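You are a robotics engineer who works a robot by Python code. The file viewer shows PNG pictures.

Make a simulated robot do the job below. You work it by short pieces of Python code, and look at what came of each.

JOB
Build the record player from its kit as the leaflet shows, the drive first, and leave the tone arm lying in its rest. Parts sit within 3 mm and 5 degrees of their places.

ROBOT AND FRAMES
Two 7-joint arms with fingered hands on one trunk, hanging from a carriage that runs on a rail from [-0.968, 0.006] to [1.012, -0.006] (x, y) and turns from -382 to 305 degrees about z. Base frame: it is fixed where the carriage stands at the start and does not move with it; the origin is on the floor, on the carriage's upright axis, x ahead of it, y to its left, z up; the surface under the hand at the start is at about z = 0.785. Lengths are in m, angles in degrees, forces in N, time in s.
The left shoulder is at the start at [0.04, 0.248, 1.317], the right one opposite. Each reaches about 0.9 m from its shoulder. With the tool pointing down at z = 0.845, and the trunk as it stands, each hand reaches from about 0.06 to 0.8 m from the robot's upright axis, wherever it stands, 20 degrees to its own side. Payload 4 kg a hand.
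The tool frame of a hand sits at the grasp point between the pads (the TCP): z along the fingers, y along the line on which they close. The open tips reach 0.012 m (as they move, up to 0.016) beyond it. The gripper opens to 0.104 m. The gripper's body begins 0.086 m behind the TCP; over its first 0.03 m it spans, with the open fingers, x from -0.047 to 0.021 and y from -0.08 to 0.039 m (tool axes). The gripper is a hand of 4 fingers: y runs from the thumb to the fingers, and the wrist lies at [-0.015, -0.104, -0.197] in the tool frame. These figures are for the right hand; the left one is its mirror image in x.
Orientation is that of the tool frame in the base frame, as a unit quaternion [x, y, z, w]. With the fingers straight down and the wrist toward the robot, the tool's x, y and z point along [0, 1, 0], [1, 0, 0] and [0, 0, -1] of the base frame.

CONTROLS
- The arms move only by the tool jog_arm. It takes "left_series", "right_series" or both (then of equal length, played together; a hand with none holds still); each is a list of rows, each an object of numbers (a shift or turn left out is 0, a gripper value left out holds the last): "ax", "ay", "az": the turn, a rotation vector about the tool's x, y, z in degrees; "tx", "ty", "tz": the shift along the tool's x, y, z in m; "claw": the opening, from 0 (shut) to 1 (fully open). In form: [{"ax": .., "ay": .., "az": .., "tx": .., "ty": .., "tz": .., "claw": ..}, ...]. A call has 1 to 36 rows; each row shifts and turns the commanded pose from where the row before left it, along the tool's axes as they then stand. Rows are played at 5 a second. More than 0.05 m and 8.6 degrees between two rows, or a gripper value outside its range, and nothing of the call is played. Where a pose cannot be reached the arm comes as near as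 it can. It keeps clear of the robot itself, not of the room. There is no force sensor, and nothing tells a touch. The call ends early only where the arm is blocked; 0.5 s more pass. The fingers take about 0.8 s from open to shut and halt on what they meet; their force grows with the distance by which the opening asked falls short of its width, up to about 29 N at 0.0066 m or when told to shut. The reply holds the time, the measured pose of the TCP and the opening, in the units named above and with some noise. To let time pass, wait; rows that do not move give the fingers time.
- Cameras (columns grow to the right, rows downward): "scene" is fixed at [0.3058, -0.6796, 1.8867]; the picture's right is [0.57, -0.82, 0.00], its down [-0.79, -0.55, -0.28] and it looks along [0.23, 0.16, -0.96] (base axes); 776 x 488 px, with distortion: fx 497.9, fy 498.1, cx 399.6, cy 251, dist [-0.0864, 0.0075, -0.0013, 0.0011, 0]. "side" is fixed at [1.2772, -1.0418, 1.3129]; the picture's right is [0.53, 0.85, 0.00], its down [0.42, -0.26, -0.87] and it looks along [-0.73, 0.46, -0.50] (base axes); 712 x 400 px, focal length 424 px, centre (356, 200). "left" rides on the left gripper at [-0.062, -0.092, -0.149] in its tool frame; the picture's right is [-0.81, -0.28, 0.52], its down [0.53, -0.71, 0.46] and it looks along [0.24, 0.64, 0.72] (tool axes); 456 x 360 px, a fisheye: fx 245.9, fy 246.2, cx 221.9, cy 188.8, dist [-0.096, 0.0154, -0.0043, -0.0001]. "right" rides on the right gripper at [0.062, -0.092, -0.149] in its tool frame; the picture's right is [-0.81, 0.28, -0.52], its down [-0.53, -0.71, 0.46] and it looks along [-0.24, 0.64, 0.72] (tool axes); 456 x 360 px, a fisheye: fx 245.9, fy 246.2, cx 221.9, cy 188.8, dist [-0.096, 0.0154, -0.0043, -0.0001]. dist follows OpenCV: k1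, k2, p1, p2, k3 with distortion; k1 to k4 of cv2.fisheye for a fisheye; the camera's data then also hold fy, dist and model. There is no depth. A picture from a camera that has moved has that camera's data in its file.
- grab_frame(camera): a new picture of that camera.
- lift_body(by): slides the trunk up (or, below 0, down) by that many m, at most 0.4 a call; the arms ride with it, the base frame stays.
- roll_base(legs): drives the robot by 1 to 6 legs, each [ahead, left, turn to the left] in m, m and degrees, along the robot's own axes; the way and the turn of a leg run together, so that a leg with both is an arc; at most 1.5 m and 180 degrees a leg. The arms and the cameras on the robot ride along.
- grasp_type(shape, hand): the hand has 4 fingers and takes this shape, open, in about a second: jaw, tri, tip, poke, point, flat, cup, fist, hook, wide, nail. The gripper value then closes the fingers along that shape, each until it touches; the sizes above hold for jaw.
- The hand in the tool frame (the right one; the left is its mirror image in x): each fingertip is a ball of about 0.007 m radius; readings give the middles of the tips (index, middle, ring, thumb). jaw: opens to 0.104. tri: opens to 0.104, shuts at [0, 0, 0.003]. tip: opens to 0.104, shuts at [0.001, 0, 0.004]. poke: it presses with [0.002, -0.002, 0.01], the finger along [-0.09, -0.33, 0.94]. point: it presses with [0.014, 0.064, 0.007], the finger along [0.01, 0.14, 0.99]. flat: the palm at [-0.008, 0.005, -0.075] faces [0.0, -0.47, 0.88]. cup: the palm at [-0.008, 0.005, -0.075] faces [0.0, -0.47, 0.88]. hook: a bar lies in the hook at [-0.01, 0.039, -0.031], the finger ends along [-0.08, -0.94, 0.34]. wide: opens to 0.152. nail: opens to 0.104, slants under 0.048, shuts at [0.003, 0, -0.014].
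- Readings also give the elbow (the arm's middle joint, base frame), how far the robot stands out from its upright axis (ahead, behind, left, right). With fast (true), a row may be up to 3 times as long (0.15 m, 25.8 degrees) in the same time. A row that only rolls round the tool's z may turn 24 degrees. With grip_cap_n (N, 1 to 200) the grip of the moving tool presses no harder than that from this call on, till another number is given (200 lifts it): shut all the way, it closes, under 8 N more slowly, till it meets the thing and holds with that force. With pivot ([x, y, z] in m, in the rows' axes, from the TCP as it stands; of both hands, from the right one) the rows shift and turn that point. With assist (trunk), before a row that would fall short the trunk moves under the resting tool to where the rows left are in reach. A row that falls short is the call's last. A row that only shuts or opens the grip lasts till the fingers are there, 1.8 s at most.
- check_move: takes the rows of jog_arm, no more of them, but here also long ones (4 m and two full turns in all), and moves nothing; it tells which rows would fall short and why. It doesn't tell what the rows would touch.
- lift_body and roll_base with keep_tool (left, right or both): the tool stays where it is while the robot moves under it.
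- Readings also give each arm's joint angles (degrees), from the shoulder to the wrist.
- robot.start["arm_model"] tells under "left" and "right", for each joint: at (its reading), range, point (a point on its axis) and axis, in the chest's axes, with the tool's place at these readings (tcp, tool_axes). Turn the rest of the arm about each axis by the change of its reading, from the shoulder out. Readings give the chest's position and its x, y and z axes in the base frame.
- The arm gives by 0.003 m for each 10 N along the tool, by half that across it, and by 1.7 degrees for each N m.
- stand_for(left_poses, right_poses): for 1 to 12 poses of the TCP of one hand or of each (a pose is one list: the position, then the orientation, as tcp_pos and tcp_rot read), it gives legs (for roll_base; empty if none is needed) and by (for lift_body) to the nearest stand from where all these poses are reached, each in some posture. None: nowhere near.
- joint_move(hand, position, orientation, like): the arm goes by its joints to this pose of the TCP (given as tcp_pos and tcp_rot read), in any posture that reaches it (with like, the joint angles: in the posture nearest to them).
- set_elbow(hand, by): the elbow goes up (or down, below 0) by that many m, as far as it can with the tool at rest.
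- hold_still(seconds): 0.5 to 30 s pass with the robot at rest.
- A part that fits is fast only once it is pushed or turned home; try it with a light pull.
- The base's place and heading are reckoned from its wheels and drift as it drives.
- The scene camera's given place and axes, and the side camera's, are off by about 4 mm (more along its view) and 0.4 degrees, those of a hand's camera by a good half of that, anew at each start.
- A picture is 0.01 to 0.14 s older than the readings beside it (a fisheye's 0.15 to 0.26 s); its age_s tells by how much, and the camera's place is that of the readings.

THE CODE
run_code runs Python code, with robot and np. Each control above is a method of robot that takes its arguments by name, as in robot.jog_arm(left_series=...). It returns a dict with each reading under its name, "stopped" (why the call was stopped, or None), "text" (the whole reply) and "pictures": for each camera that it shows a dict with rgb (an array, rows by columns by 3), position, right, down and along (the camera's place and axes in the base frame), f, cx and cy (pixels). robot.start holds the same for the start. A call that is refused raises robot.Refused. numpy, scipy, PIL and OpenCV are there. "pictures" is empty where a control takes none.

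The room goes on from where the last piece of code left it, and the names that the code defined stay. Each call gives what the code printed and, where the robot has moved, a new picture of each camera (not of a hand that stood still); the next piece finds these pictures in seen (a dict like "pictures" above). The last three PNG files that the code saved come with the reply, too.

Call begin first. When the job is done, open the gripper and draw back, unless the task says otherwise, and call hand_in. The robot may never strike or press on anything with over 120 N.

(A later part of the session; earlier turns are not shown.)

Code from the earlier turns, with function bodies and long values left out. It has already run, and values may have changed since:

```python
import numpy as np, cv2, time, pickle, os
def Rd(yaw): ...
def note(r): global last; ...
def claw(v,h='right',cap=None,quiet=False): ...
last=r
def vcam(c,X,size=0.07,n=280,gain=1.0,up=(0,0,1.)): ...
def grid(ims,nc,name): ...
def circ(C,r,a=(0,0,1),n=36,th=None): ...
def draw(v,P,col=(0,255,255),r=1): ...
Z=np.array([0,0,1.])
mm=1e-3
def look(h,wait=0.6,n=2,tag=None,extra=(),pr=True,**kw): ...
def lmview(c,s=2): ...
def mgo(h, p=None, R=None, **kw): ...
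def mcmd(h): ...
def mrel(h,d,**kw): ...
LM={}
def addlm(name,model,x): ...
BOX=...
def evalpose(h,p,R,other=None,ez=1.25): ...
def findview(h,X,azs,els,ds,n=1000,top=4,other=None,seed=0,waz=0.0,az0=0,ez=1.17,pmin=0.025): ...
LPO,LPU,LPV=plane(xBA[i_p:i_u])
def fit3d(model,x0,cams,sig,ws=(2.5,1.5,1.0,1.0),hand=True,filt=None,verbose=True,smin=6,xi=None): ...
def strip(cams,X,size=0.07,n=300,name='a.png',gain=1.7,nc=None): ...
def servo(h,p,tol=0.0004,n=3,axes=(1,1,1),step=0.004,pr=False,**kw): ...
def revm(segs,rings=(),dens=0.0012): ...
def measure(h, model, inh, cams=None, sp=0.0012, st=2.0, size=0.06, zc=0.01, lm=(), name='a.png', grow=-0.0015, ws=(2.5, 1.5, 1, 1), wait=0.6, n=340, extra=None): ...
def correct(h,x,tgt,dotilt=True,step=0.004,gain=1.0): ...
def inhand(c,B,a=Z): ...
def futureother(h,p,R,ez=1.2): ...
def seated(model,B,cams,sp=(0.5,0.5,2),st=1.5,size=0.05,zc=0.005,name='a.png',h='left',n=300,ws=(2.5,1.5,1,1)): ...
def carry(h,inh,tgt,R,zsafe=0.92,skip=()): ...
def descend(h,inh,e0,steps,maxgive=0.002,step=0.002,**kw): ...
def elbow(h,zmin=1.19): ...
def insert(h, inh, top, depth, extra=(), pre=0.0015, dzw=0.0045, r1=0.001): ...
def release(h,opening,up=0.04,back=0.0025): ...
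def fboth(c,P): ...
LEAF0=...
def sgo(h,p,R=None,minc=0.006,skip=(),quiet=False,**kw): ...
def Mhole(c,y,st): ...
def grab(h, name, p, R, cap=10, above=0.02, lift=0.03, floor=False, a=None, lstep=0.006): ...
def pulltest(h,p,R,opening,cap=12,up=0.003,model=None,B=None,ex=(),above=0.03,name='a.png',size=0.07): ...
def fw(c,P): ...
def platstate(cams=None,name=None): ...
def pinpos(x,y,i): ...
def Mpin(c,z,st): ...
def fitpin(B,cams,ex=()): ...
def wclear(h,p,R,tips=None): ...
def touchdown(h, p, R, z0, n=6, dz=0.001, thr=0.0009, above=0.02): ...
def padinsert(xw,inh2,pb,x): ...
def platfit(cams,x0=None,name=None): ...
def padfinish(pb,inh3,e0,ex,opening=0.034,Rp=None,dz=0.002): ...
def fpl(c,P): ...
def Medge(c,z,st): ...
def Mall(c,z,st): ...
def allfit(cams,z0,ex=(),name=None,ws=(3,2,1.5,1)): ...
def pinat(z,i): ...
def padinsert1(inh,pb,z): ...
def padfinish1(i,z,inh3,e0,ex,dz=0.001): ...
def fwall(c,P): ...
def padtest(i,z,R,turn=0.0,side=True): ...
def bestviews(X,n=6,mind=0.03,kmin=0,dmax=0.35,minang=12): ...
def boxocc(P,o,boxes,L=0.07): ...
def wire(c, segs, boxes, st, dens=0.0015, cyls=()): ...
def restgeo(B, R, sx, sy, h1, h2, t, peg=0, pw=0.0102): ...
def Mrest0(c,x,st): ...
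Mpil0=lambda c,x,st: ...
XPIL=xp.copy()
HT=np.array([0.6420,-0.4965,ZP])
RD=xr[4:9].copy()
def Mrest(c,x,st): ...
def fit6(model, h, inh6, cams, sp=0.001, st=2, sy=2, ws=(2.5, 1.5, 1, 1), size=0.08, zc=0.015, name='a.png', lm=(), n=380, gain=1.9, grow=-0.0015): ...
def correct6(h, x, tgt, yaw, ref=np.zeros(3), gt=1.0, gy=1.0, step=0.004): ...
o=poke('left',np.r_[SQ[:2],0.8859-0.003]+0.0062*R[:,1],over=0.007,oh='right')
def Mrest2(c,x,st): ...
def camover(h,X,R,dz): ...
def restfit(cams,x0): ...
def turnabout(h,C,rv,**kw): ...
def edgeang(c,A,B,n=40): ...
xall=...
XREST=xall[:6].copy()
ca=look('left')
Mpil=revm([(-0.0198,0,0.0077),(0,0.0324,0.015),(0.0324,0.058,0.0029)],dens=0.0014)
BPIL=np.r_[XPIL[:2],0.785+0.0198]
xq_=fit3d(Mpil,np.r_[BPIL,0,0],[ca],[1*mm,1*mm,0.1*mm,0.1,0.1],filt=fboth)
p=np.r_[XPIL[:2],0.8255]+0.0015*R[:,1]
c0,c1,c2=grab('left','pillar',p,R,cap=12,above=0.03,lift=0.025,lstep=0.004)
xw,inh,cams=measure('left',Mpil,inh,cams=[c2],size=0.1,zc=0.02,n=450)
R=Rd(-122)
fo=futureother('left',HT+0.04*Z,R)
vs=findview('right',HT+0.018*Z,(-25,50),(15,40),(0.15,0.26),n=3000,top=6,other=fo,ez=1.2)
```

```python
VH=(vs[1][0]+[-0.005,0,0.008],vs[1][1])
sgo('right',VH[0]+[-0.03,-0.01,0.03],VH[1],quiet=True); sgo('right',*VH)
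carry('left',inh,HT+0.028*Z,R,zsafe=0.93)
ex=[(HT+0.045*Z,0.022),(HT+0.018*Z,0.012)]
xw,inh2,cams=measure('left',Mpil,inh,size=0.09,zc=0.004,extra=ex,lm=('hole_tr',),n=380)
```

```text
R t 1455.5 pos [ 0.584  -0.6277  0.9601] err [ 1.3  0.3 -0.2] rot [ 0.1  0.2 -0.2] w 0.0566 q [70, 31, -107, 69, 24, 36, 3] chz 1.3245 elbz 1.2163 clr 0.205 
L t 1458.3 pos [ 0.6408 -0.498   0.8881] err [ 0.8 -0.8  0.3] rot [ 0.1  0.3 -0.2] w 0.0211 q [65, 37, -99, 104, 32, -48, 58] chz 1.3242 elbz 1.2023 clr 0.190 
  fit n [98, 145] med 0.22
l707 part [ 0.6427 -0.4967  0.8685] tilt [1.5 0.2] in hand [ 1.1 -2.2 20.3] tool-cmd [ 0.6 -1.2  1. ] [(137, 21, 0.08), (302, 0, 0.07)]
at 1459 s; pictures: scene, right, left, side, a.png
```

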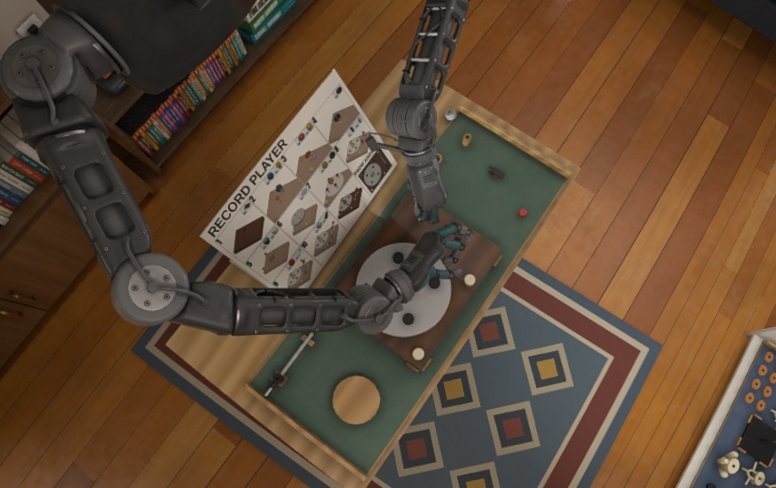

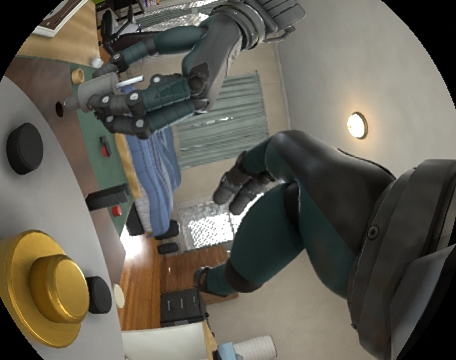

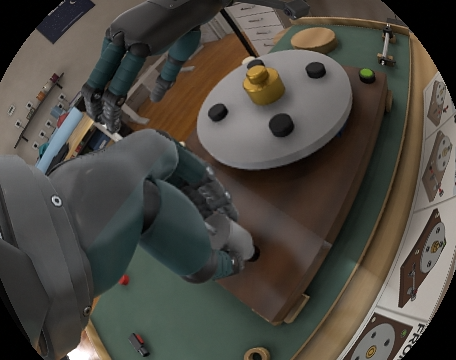

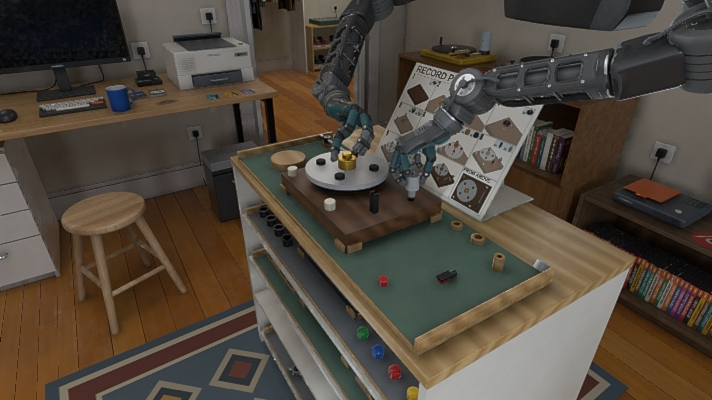

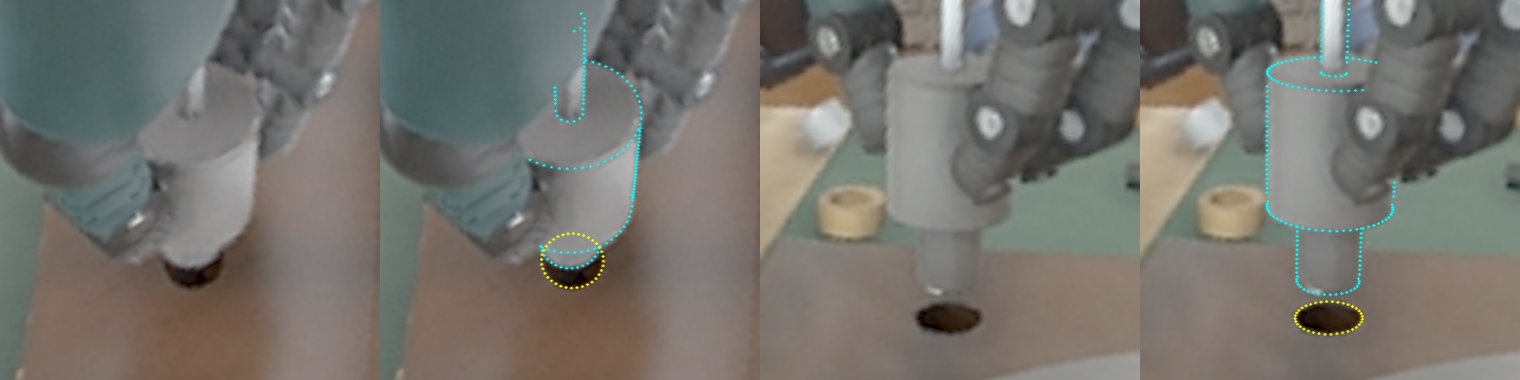

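```python
correct('left',xw,HT+0.0235*Z,gain=0.9)
ex=[(HT+0.04*Z,0.022),(HT+0.012*Z,0.012)]
xw,inh2,cams=measure('left',Mpil,inh2,size=0.09,zc=0.004,extra=ex,name=None)
tipin=(inh2[0]-0.0198*inh2[1],inh2[1])
LM.pop('hole_tr',None)
e0,ok,c,c2=insert('left',tipin,HT,0.02,extra=ex,pre=0.001,dzw=0.0055,r1=0.001); print(ok)
if ok:
    c,g=descend('left',inh2,e0,[0.005,0.005,0.0035],maxgive=0.0016,extra=ex)
xw,inh3,cams=measure('left',Mpil,inh2,size=0.09,zc=0.015,extra=ex,n=380)
```

```text
fit n [99, 156] med 0.22
l709 part [ 0.6426 -0.4961  0.8623] tilt [ 0.2 -0.6] in hand [ 1.2 -2.3 20.4] tool-cmd [ 1.  -0.9  1.6] [(128, 20, 0.09), (292, 0, 0.07)]
l712 align err [ 0.15 -0.06  0.68] tilt [ 0.2 -0.6] (119, 20, 0.09)
l713 part(if not slipped) [ 0.6418 -0.4964  0.8352] give [-0.2  0.2  0.6]
True
l714 part(if not slipped) [ 0.6418 -0.4962  0.8493] give [-0.1  0.4 -0. ]
l715 part(if not slipped) [ 0.642  -0.497   0.8448] give [ 0.1 -0.4  0.4]
l716 part(if not slipped) [ 0.6421 -0.4969  0.8411] give [ 0.2 -0.4  0.3]
  fit n [97, 138] med 0.15
l717 part [ 0.642  -0.4964  0.8407] tilt [ 0.5 -0.7] in hand [ 0.8 -2.7 20.8] tool-cmd [ 1.5 -1.3  1.4] [(83, 15, 0.1), (262, 0, 0.07)]
at 1473 s; pictures: scene, left, side, a.png
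```

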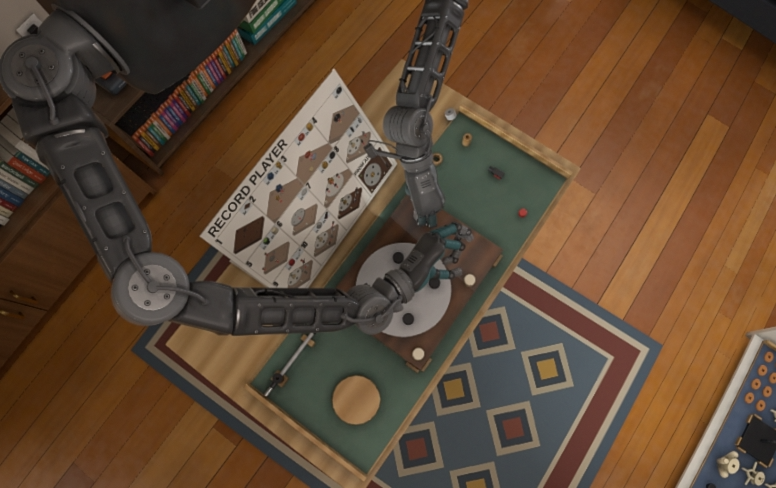

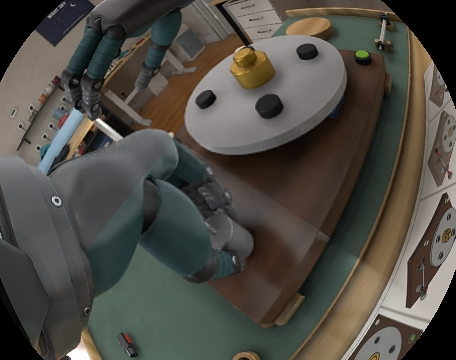

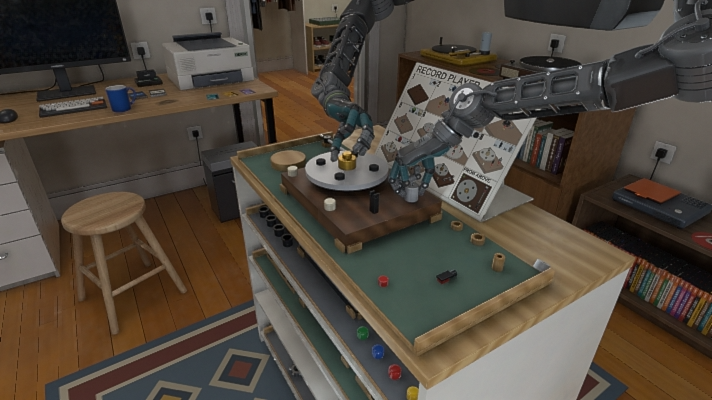

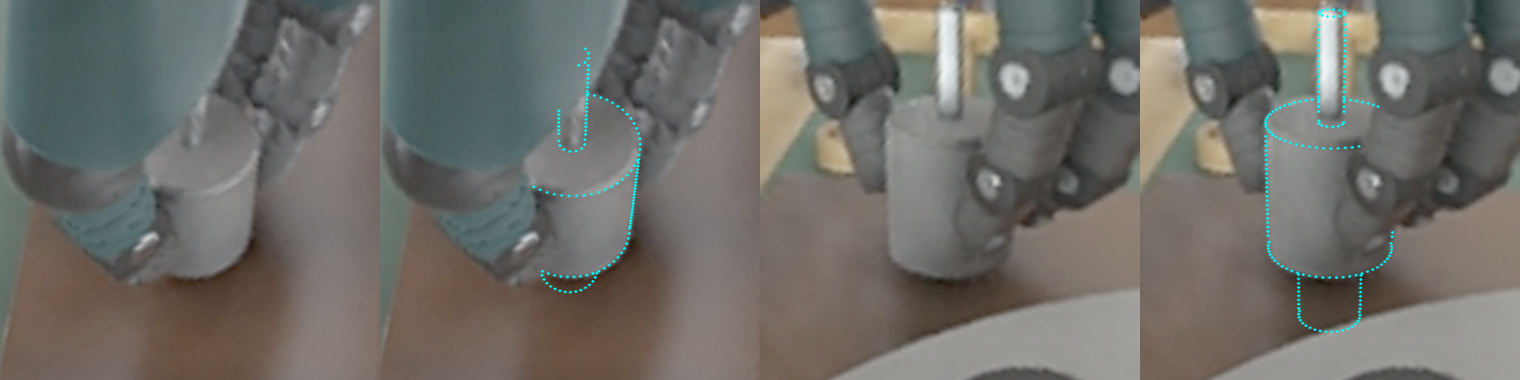

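```python
import inspect
import types
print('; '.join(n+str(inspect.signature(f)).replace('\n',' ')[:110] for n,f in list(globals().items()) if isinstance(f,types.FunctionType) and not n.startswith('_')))
print(list(LM.keys())); print(BOX if len(str(BOX))<2500 else list(BOX))
print(inh3, e0, ex, HT)
```

```text
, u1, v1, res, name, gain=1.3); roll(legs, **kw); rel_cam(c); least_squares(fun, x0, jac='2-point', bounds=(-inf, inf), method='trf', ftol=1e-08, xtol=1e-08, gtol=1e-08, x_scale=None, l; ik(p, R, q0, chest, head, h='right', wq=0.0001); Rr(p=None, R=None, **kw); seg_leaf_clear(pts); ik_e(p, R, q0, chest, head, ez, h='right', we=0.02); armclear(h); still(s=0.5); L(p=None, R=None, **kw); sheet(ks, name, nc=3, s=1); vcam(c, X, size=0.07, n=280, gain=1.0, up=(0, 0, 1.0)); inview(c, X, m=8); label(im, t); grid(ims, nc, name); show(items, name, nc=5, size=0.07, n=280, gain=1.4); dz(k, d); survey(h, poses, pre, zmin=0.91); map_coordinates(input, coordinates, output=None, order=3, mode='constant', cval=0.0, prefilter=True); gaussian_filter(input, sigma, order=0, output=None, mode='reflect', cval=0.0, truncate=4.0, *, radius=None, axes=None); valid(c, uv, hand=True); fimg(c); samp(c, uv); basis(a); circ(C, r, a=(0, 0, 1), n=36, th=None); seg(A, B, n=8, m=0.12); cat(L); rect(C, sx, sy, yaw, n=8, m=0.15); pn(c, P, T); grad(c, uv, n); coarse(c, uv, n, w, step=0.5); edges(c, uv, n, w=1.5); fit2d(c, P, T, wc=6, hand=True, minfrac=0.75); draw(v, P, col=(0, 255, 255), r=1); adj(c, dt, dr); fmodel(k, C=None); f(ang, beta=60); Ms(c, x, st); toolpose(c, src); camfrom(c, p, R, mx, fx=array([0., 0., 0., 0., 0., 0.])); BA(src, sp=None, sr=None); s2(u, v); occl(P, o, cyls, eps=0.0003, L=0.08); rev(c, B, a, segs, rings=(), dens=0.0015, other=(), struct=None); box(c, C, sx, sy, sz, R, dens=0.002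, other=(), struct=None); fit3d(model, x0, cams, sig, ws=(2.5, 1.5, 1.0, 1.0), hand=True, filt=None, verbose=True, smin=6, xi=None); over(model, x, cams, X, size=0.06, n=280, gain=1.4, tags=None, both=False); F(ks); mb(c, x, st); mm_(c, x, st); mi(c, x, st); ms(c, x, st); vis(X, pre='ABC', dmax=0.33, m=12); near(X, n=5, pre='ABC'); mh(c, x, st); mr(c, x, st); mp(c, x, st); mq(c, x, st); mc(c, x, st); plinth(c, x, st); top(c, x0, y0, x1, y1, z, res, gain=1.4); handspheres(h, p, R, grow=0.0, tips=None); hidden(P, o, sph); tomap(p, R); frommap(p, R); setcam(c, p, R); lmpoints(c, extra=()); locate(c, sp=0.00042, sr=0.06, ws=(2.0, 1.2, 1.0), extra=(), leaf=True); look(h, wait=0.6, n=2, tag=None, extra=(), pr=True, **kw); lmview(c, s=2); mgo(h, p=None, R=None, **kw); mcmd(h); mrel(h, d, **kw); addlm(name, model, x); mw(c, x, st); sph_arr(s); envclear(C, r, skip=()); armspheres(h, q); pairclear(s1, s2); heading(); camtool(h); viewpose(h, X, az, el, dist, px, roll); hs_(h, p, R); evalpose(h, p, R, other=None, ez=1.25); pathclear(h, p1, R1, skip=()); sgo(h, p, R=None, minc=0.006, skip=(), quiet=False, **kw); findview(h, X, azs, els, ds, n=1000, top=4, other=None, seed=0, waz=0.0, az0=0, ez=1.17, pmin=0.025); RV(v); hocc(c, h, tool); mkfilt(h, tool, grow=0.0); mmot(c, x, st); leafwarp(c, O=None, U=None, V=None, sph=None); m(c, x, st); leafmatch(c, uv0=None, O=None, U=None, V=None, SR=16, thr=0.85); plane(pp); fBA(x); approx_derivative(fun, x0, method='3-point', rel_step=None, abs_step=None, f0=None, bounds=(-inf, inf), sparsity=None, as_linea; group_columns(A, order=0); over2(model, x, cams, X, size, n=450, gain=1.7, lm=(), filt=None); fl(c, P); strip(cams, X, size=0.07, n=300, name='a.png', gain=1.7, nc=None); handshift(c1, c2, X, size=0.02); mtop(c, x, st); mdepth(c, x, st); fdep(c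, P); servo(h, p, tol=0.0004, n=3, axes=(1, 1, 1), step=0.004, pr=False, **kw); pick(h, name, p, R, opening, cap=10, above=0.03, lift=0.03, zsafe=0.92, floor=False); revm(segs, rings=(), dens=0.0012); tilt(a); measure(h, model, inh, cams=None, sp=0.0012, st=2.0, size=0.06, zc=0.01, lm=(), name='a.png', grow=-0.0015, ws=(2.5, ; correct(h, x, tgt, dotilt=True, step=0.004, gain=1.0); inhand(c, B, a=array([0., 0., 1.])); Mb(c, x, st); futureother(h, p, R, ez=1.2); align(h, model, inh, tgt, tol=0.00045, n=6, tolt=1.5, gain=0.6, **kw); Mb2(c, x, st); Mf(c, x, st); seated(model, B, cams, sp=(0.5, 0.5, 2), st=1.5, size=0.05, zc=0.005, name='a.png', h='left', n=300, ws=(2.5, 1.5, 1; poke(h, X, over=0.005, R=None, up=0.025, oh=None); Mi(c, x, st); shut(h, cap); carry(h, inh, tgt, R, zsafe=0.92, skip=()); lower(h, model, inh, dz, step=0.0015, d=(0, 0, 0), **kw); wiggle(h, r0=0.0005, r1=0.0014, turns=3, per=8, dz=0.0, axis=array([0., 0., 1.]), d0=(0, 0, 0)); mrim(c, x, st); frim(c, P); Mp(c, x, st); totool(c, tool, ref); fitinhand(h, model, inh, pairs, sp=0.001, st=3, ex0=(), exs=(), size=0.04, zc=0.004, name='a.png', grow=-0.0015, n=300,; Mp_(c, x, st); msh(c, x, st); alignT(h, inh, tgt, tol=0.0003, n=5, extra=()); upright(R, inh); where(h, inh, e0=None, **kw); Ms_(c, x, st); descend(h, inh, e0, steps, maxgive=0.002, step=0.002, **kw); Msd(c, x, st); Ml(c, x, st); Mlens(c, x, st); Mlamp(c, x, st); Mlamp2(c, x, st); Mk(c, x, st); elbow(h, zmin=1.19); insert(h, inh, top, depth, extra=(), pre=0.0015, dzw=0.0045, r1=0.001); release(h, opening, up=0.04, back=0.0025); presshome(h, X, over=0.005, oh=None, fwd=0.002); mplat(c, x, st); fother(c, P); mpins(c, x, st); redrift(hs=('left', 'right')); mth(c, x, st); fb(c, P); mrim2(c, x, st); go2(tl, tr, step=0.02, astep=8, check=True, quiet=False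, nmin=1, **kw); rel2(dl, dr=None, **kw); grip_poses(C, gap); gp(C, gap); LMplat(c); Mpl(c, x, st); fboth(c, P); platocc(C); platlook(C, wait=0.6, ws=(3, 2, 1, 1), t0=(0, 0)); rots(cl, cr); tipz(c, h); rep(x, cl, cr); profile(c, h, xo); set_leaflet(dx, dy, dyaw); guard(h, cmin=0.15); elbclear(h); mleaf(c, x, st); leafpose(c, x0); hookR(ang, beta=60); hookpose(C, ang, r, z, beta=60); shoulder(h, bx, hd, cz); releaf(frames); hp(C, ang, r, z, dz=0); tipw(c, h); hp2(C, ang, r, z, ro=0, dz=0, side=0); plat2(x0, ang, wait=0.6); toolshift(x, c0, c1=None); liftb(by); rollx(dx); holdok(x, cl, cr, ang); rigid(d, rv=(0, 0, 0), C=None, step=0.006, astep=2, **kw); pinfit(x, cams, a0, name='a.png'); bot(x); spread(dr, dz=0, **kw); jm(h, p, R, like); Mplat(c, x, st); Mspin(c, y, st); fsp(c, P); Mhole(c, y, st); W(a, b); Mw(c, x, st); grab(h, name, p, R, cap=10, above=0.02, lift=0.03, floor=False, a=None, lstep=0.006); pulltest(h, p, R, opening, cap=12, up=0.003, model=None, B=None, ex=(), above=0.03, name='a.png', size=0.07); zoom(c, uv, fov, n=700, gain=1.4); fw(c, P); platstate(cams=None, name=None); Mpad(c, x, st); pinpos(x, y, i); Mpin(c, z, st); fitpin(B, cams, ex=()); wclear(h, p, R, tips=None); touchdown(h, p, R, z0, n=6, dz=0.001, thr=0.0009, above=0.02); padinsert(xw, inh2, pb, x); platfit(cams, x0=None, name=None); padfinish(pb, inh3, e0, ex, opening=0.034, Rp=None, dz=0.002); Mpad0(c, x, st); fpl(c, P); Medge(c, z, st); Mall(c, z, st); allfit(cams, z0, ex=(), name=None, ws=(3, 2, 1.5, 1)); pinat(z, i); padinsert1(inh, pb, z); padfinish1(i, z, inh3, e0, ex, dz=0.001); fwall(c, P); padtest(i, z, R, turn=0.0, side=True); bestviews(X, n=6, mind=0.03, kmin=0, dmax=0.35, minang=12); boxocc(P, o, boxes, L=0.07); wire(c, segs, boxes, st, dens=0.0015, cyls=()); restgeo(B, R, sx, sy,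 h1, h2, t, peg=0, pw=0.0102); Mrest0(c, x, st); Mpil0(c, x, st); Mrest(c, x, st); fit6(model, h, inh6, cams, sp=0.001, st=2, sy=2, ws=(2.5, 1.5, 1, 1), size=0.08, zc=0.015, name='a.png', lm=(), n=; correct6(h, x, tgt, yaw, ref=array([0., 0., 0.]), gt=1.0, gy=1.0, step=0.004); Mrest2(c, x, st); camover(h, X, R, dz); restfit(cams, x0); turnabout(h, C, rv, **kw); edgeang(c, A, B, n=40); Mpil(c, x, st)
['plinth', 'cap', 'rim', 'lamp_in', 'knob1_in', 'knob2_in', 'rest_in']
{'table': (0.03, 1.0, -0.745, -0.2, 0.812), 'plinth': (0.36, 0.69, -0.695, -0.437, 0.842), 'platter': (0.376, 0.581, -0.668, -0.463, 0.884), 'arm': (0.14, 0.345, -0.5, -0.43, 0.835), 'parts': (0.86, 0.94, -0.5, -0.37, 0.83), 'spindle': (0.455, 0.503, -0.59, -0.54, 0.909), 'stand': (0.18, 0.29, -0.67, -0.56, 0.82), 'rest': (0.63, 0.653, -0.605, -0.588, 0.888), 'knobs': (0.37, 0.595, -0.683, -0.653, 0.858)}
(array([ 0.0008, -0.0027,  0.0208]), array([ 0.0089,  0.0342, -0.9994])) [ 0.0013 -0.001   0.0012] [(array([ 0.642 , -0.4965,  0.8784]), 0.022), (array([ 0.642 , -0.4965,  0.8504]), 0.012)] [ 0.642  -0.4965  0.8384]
at 1473 s; pictures: none, as the robot has not moved
```

```python
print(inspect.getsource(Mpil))
c,g=descend('left',inh3,e0,[0.001,0.001,0.001],maxgive=0.0012,extra=ex)
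o=look('right',wait=0,pr=False,extra=ex)
strip([c,o],HT+0.02*Z,0.09,450,'a.png',1.6)
```

```text
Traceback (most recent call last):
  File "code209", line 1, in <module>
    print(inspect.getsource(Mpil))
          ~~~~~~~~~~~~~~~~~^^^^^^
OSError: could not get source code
at 1473 s; pictures: none, as the robot has not moved
```

```python
c,g=descend('left',inh3,e0,[0.001,0.001,0.001],maxgive=0.0012,extra=ex)
o=look('right',wait=0,pr=False,extra=ex)
strip([c,o],HT+0.02*Z,0.09,450,'a.png',1.6)
```

```text
l719 part(if not slipped) [ 0.642  -0.4964  0.8403] give [ 0.3 -0.4  0.8]
l720 part(if not slipped) [ 0.642  -0.4962  0.8387] give [ 0.2 -0.2  0.3]
l721 part(if not slipped) [ 0.6415 -0.4967  0.8383] give [-0.2 -0.6  0.9]
at 1476 s; pictures: scene, side, a.png
```

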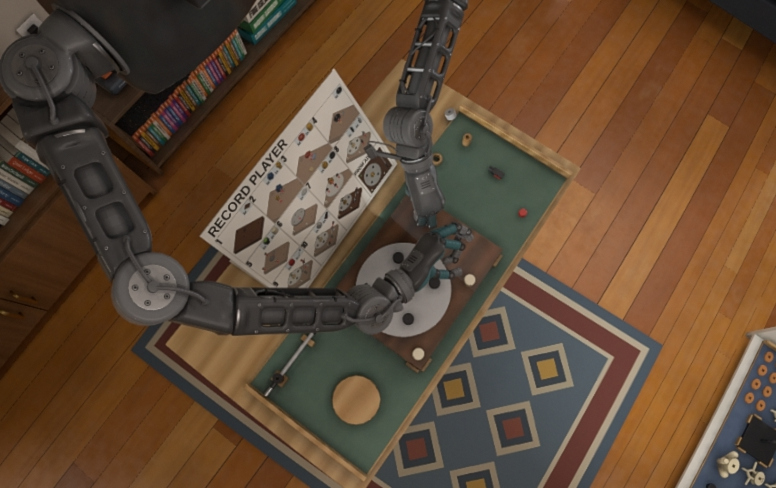

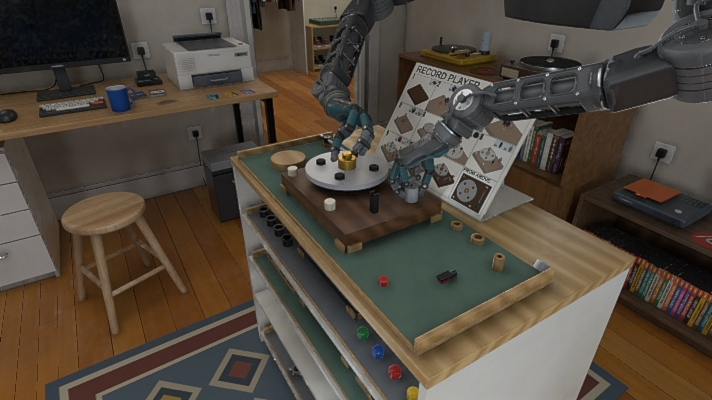

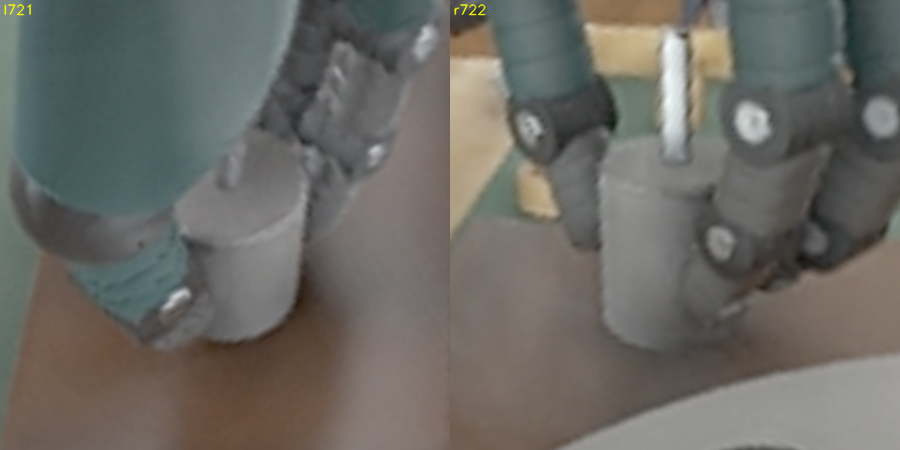

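```python
Ppil,Rpil=mcmd('left'); print(Ppil)
release('left',0.050,up=0.06,back=0.001)
cl=look('left',pr=False,extra=ex); cr=look('right',wait=0,pr=False,extra=ex)
x=seated(Mpil,HT,[cl,cr],size=0.09,zc=0.025,n=380)
print(last['left_fingertips'])
```

```text
[ 0.6384 -0.4964  0.8571]
seated [ 0.6415 -0.4965  0.8395] d [-0.48 -0.01  1.08] tilt [ 0.7 -0.2]
[[-0.0086, 0.0315, 0.0034], [0.0078, 0.0321, 0.0042], [0.0256, -0.0069, -0.0558], [0.0004, -0.0329, 0.0029]]
at 1480 s; pictures: scene, left, side, a.png
```

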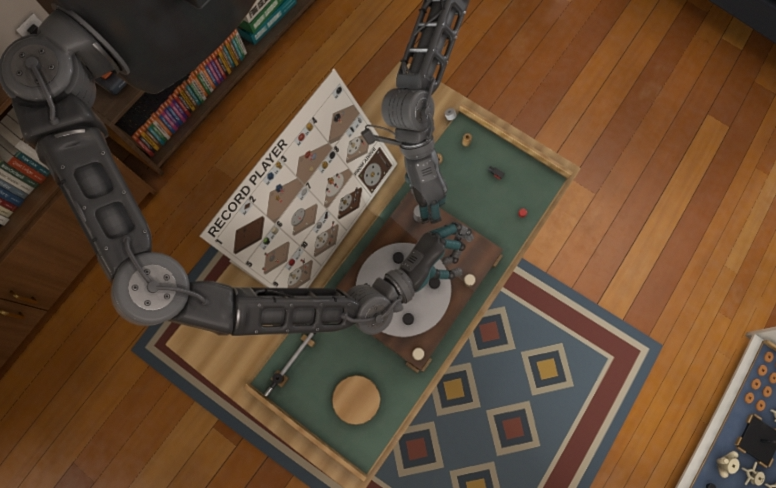

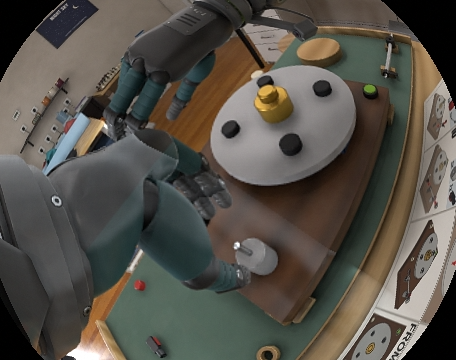

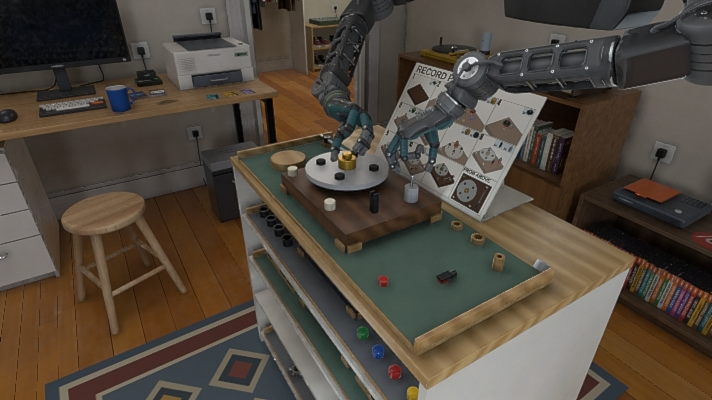

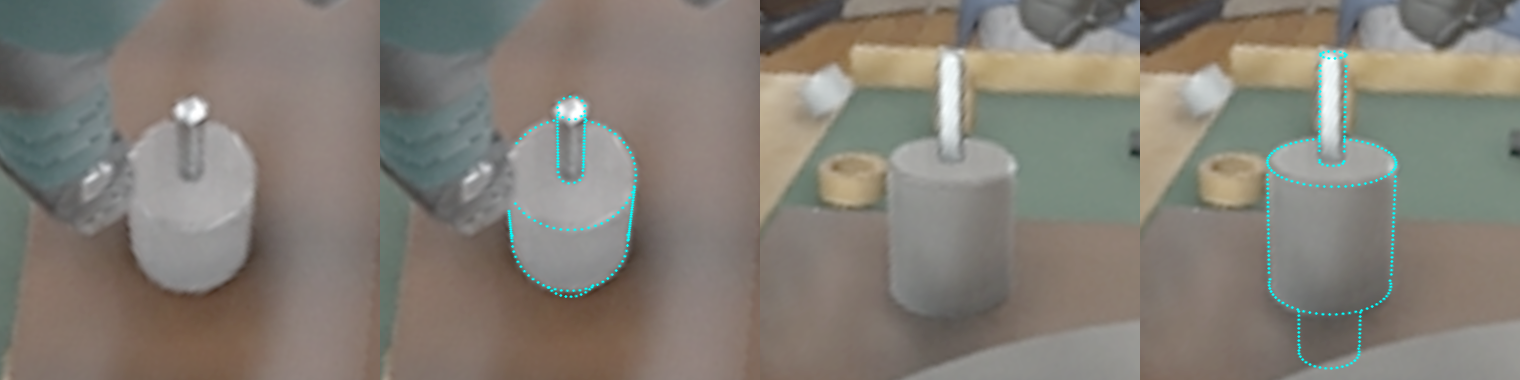

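```python
mrel('left',[0,0,0.015],quiet=True)
note(robot.grasp_type(shape='poke',hand='left')); R=mcmd('left')[1]
xp=x.copy(); PT_=np.r_[xp[:2]+[-0.0002,-0.0007],xp[2]+0.0586]
tip=np.array([-0.002,0.0,0.0045]); p=PT_-R@(tip+[0,0,0.0072])
mgo('left',p+0.012*Z,R,step=0.01,quiet=True); c=servo('left',p+0.004*Z,tol=0.0005,n=3)
cl=look('left',pr=False,extra=ex); cr=look('right',wait=0,pr=False,extra=ex)
print(last['left_fingertips'], cl['tool'][0]+cl['tool'][1]@np.array(last['left_fingertips'][0]), PT_)
strip([cl,cr],PT_,0.07,450,'a.png',1.6)
```

```text
Traceback (most recent call last):
  File "code212", line 5, in <module>
    mgo('left',p+0.012*Z,R,step=0.01,quiet=True); c=servo('left',p+0.004*Z,tol=0.0005,n=3)
                                                    ~~~~~^^^^^^^^^^^^^^^^^^^^^^^^^^^^^^^^^
RuntimeError: servo error [-0.0006  0.0009 -0.0094]
at 1484 s; pictures: scene, left, side
```

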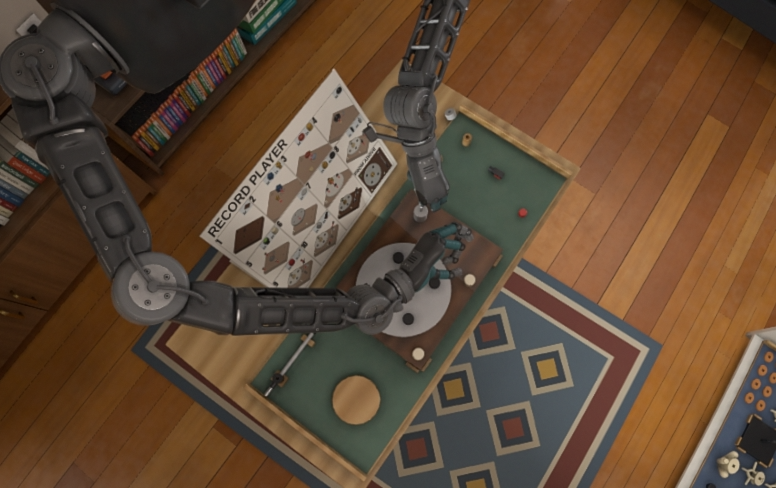

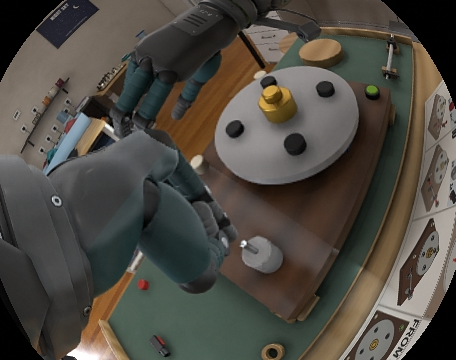

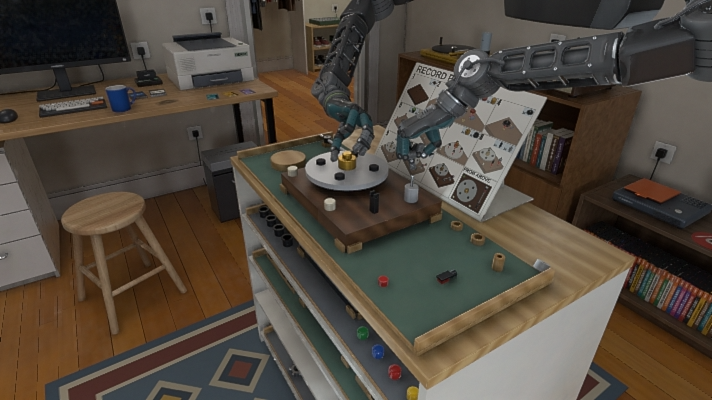

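```python
mgo('left',p+0.005*Z,R,step=0.004,quiet=True); c=servo('left',p+0.004*Z,tol=0.0005,n=3)
cl=look('left',pr=False,extra=ex); cr=look('right',wait=0,pr=False,extra=ex)
tb=cl['tool'][0]+cl['tool'][1]@np.array(last['left_fingertips'][0])
print(last['left_fingertips'], tb, PT_)
ims=[]
for c in (cl,cr):
    v=vcam(c,PT_,0.07,500,1.6); draw(v,circ(tb,0.007,a=tb-c['position'])[0]); draw(v,circ(PT_,0.0029)[0],(255,255,0)); ims.append(v['rgb'])
grid(ims,2,'a.png')
```

```text
l727 servo err [-0.09 -0.13  0.29] (139, 24, 0.08)
[[-0.0028, 0.0008, 0.0034], [0.0093, -0.0034, -0.0471], [0.0246, -0.0073, -0.0567], [-0.0064, -0.0028, -0.0412]] [ 0.6401 -0.4974  0.9108] [ 0.6413 -0.4972  0.8981]
at 1487 s; pictures: scene, left, side, a.png
```

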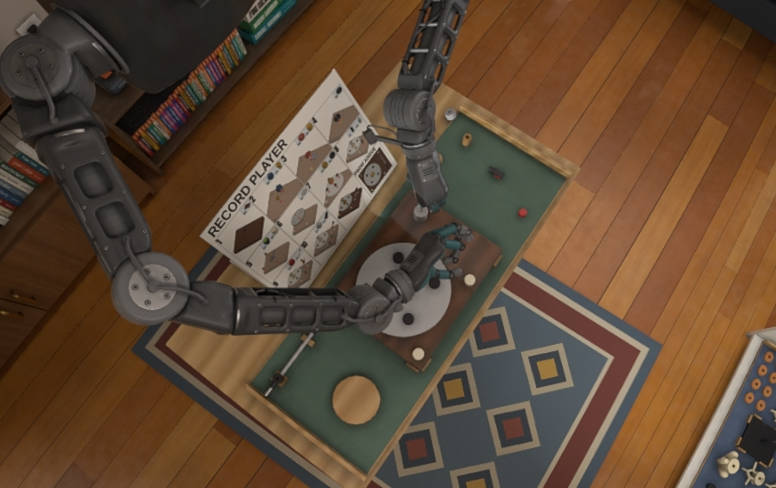

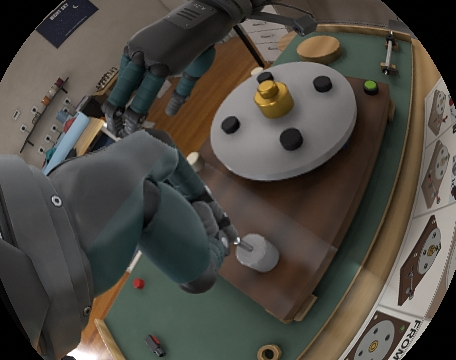

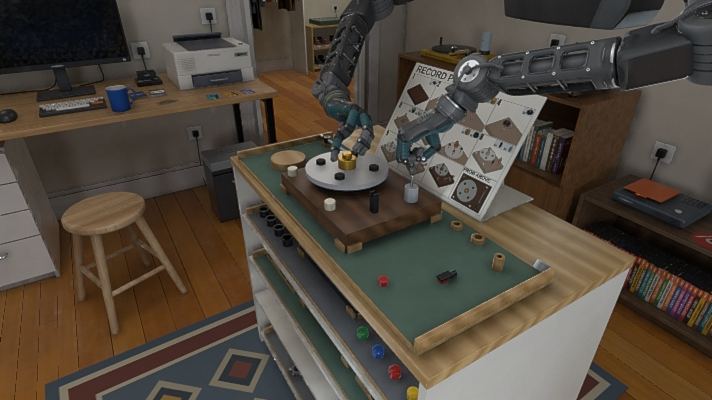

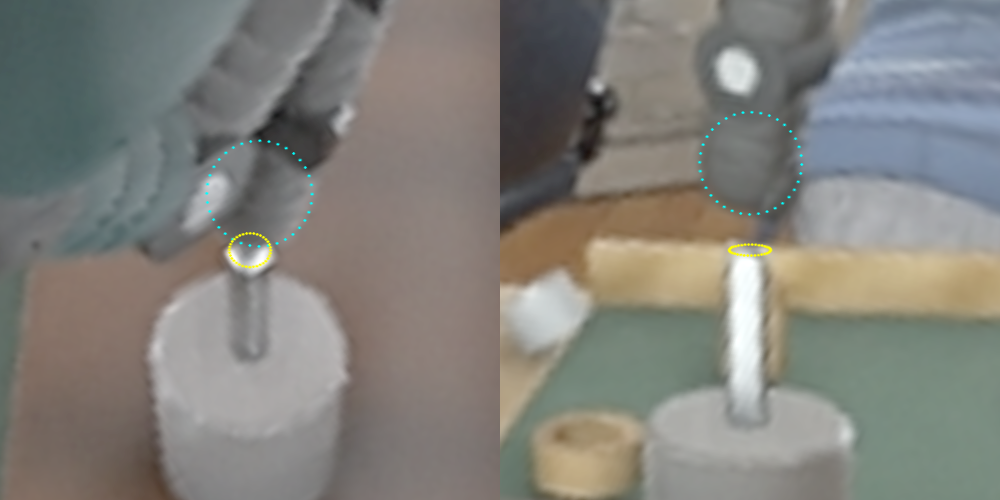

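```python
mrel('left',[0.001,0.0005,-0.004],step=0.002,quiet=True,check=False); c=look('left',pr=False,extra=ex); e0=c['tool'][0]-c['cmd'][0]
os=[]
for d in (0.003,0.002,0.002,0.0015):
    mrel('left',[0,0,-d],step=0.0015,quiet=True,check=False); c=look('left',pr=False,extra=ex); g=c['tool'][0]-c['cmd'][0]-e0
    tb=c['tool'][0]+c['tool'][1]@np.array(last['left_fingertips'][0]); print('give',(g*1e3).round(1),'tip',tb,last['left_fingertips'][0])
    os.append(look('right',wait=0,pr=False,extra=ex))
    if g[2]>0.0042 or np.hypot(*(tb-PT_)[:2])>0.0035: break
mrel('left',[0,0,0.008],step=0.003,quiet=True,check=False); mrel('left',[0,0,0.02],step=0.01,quiet=True)
cl=look('left',pr=False,extra=ex); cr=look('right',wait=0,pr=False,extra=ex)
x=seated(Mpil,HT,[cl,cr],size=0.09,zc=0.025,n=380,name='b.png')
strip(os+[cr],HT+0.035*Z,0.1,300,'a.png',1.6)
```

```text
give [-0.4 -0.5  1. ] tip [ 0.6419 -0.4973  0.905 ] [-0.0017, 0.0, 0.0032]
give [ 0.2 -0.3  2.4] tip [ 0.6425 -0.4971  0.9044] [-0.0017, 0.0, 0.0032]
give [-0.2 -0.9  4. ] tip [ 0.6405 -0.4985  0.9043] [-0.0026, 0.0015, 0.0029]
give [-0.6 -1.6  5.3] tip [ 0.641  -0.4986  0.9037] [-0.0022, 0.0005, 0.0033]
seated [ 0.642  -0.4962  0.8396] d [0.03 0.33 1.2 ] tilt [ 0.8 -0.3]
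at 1496 s; pictures: scene, left, side, b.png, a.png
```

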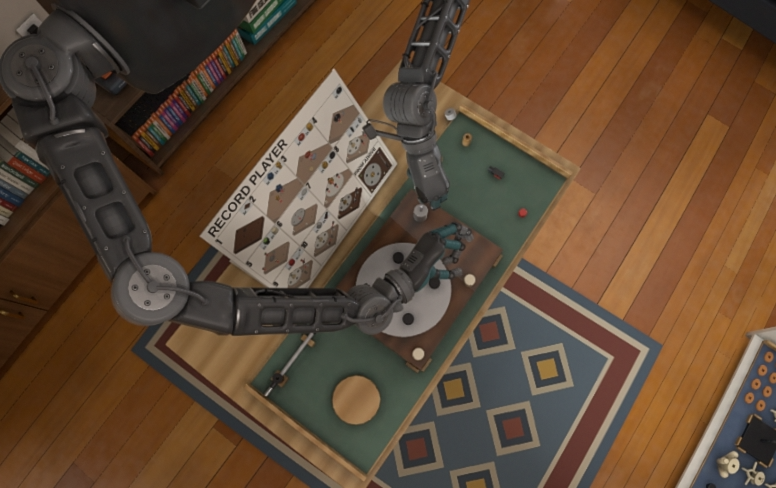

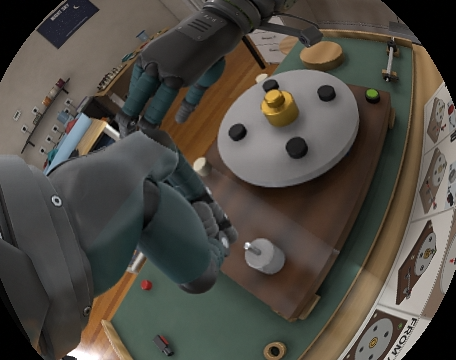

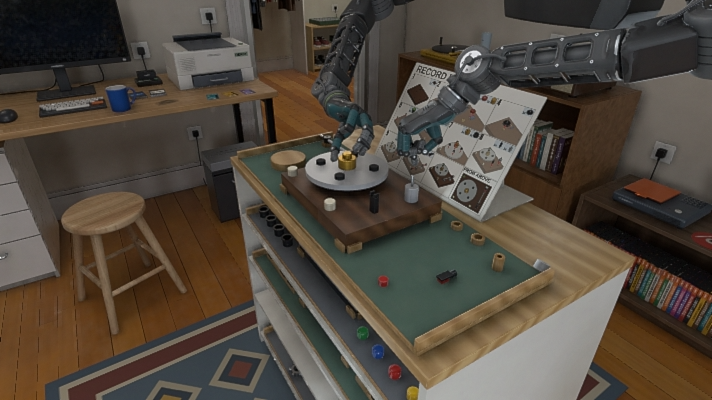

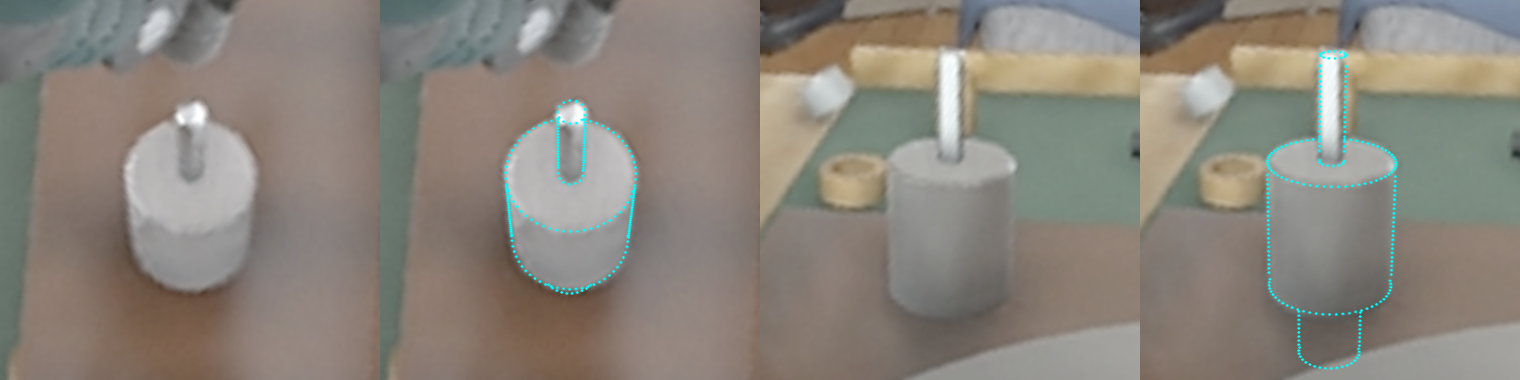

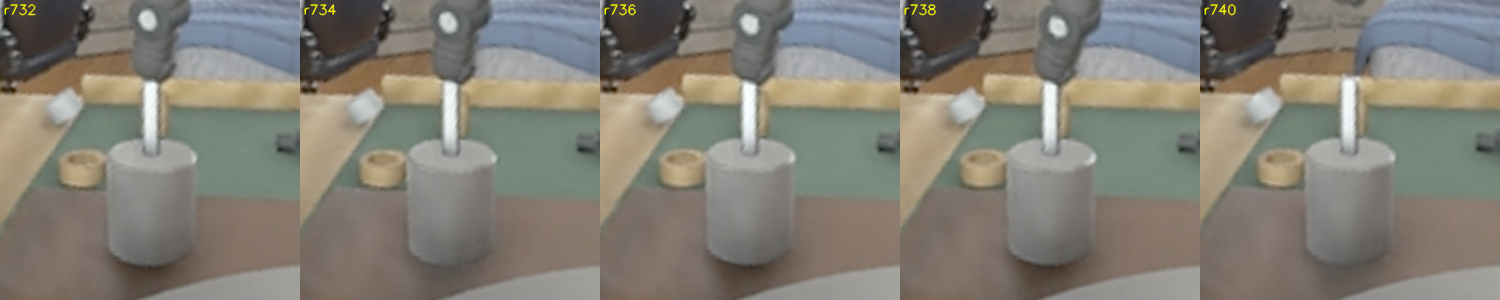

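```python
mrel('left',[0,0,0.005],quiet=True)
note(robot.grasp_type(shape='tri',hand='left')); claw(0.052/0.104,'left',cap=10,quiet=True)
pp=np.r_[x[:2],0.8384]-Rpil@inh3[0]; print(pp)
o1,o2=pulltest('left',pp,Rpil,0.05,cap=12,up=0.003,ex=ex,above=0.055,name=None)
strip([o1,o2],HT+0.025*Z,0.09,450,'a.png',1.5)
for o in (o1,o2): print(fit3d(Mpil,np.r_[x[:3],0,0],[o],[1e-5,0.0005,0.002,0.01,0.01],hand=False,verbose=False))
```

```text
[ 0.6399 -0.4976  0.8593]
l742 servo err [-0.27 -0.15 -0.37] (81, 15, 0.09)
l743 tool [ 0.6405 -0.4971  0.8596] -cmd [ 0.4  -0.31  2.88] [-0.04  0.03 -0.16] -avg [-0.22 -0.94  0.18] q (83, 15, 0.08)
shut 0.0228 [[-0.0085, 0.016, 0.0034], [0.0093, 0.0171, 0.0029], [0.0251, -0.0052, -0.0652], [0.0001, -0.022, 0.0033]]
w 0.0228 [[-0.0085, 0.016, 0.0034], [0.0093, 0.0171, 0.0029], [0.0251, -0.0052, -0.0652], [0.0001, -0.022, 0.0033]]
pull give [ 0.3  0.5 -2.1]
[ 0.642  -0.4964  0.8401  0.0003  0.0001]
[ 0.642  -0.4964  0.8403  0.0003  0.0001]
at 1514 s; pictures: scene, left, side, a.png
```

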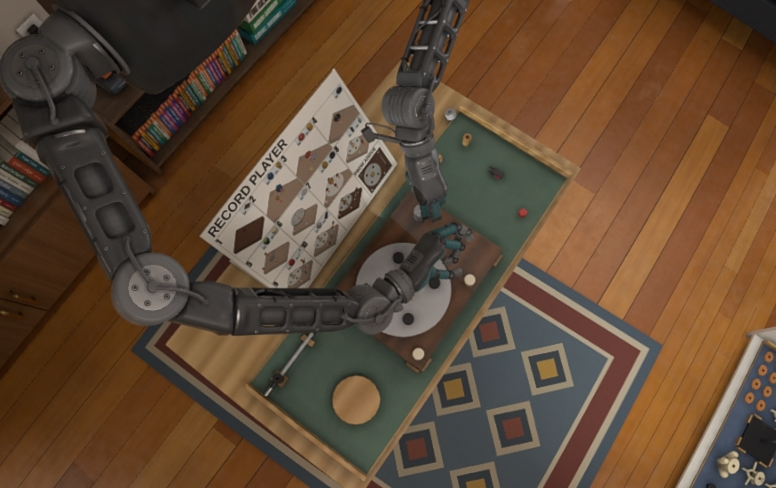

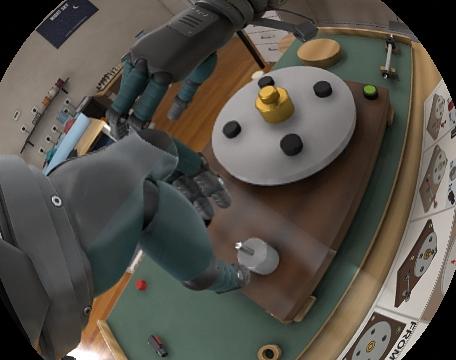

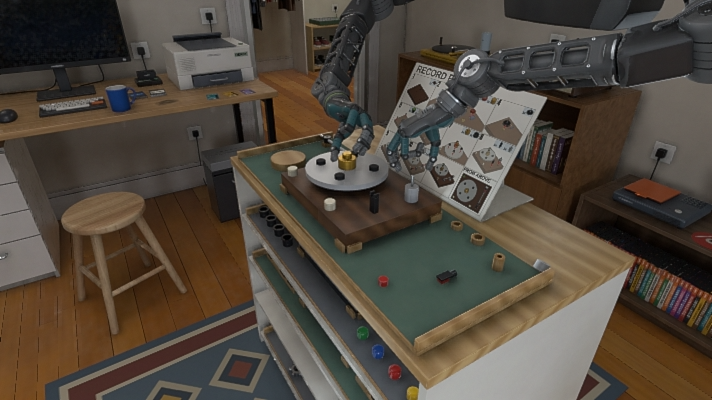

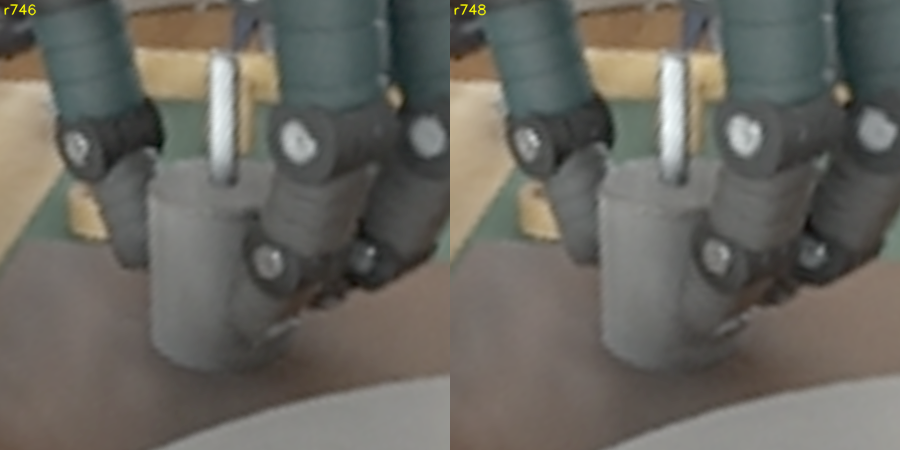

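```python
print({k:np.round(v,4) for k,v in LEAF0.items()}, LEAFX, LPO)
import re
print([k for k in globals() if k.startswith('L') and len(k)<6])
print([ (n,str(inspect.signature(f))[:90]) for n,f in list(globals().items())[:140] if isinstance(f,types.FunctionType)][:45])
import os; print(sorted([f for f in os.listdir('.') if f.endswith('.png')])[:80], os.getcwd())
```

```text
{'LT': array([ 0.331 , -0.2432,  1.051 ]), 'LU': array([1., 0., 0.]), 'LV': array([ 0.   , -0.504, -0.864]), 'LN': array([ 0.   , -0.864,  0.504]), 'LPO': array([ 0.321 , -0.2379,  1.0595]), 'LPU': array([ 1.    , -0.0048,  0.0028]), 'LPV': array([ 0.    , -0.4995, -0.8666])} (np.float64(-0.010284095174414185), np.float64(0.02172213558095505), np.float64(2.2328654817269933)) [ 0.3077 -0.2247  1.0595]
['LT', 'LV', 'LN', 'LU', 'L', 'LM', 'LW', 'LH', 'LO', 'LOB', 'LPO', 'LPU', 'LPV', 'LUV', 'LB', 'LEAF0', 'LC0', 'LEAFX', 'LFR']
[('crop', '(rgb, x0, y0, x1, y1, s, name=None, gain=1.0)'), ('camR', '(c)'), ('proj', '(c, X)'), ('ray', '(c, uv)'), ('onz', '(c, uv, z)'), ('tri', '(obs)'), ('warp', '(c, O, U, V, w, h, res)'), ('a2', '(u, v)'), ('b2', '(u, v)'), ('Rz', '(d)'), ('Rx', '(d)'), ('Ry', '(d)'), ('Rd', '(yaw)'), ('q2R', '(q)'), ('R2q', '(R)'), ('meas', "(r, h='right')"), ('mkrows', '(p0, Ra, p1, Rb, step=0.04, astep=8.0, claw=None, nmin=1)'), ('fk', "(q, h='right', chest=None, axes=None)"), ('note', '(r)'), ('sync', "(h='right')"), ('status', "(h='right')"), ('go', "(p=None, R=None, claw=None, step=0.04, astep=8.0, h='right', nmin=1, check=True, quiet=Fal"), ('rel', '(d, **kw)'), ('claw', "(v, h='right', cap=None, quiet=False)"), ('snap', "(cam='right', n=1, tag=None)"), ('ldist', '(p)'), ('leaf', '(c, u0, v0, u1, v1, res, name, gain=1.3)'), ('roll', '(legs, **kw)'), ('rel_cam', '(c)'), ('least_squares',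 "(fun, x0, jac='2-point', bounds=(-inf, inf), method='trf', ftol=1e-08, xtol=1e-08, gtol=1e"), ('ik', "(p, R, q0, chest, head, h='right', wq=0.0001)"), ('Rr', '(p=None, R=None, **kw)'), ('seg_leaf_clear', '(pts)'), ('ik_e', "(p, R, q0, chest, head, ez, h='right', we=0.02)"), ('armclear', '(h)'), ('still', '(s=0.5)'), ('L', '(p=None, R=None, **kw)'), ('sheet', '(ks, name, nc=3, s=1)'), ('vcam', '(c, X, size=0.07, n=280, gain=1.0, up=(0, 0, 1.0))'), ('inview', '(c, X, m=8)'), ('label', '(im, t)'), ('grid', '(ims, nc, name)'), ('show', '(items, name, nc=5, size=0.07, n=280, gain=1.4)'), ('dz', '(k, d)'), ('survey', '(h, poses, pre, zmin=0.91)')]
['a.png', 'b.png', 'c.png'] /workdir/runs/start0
at 1514 s; pictures: none, as the robot has not moved
```

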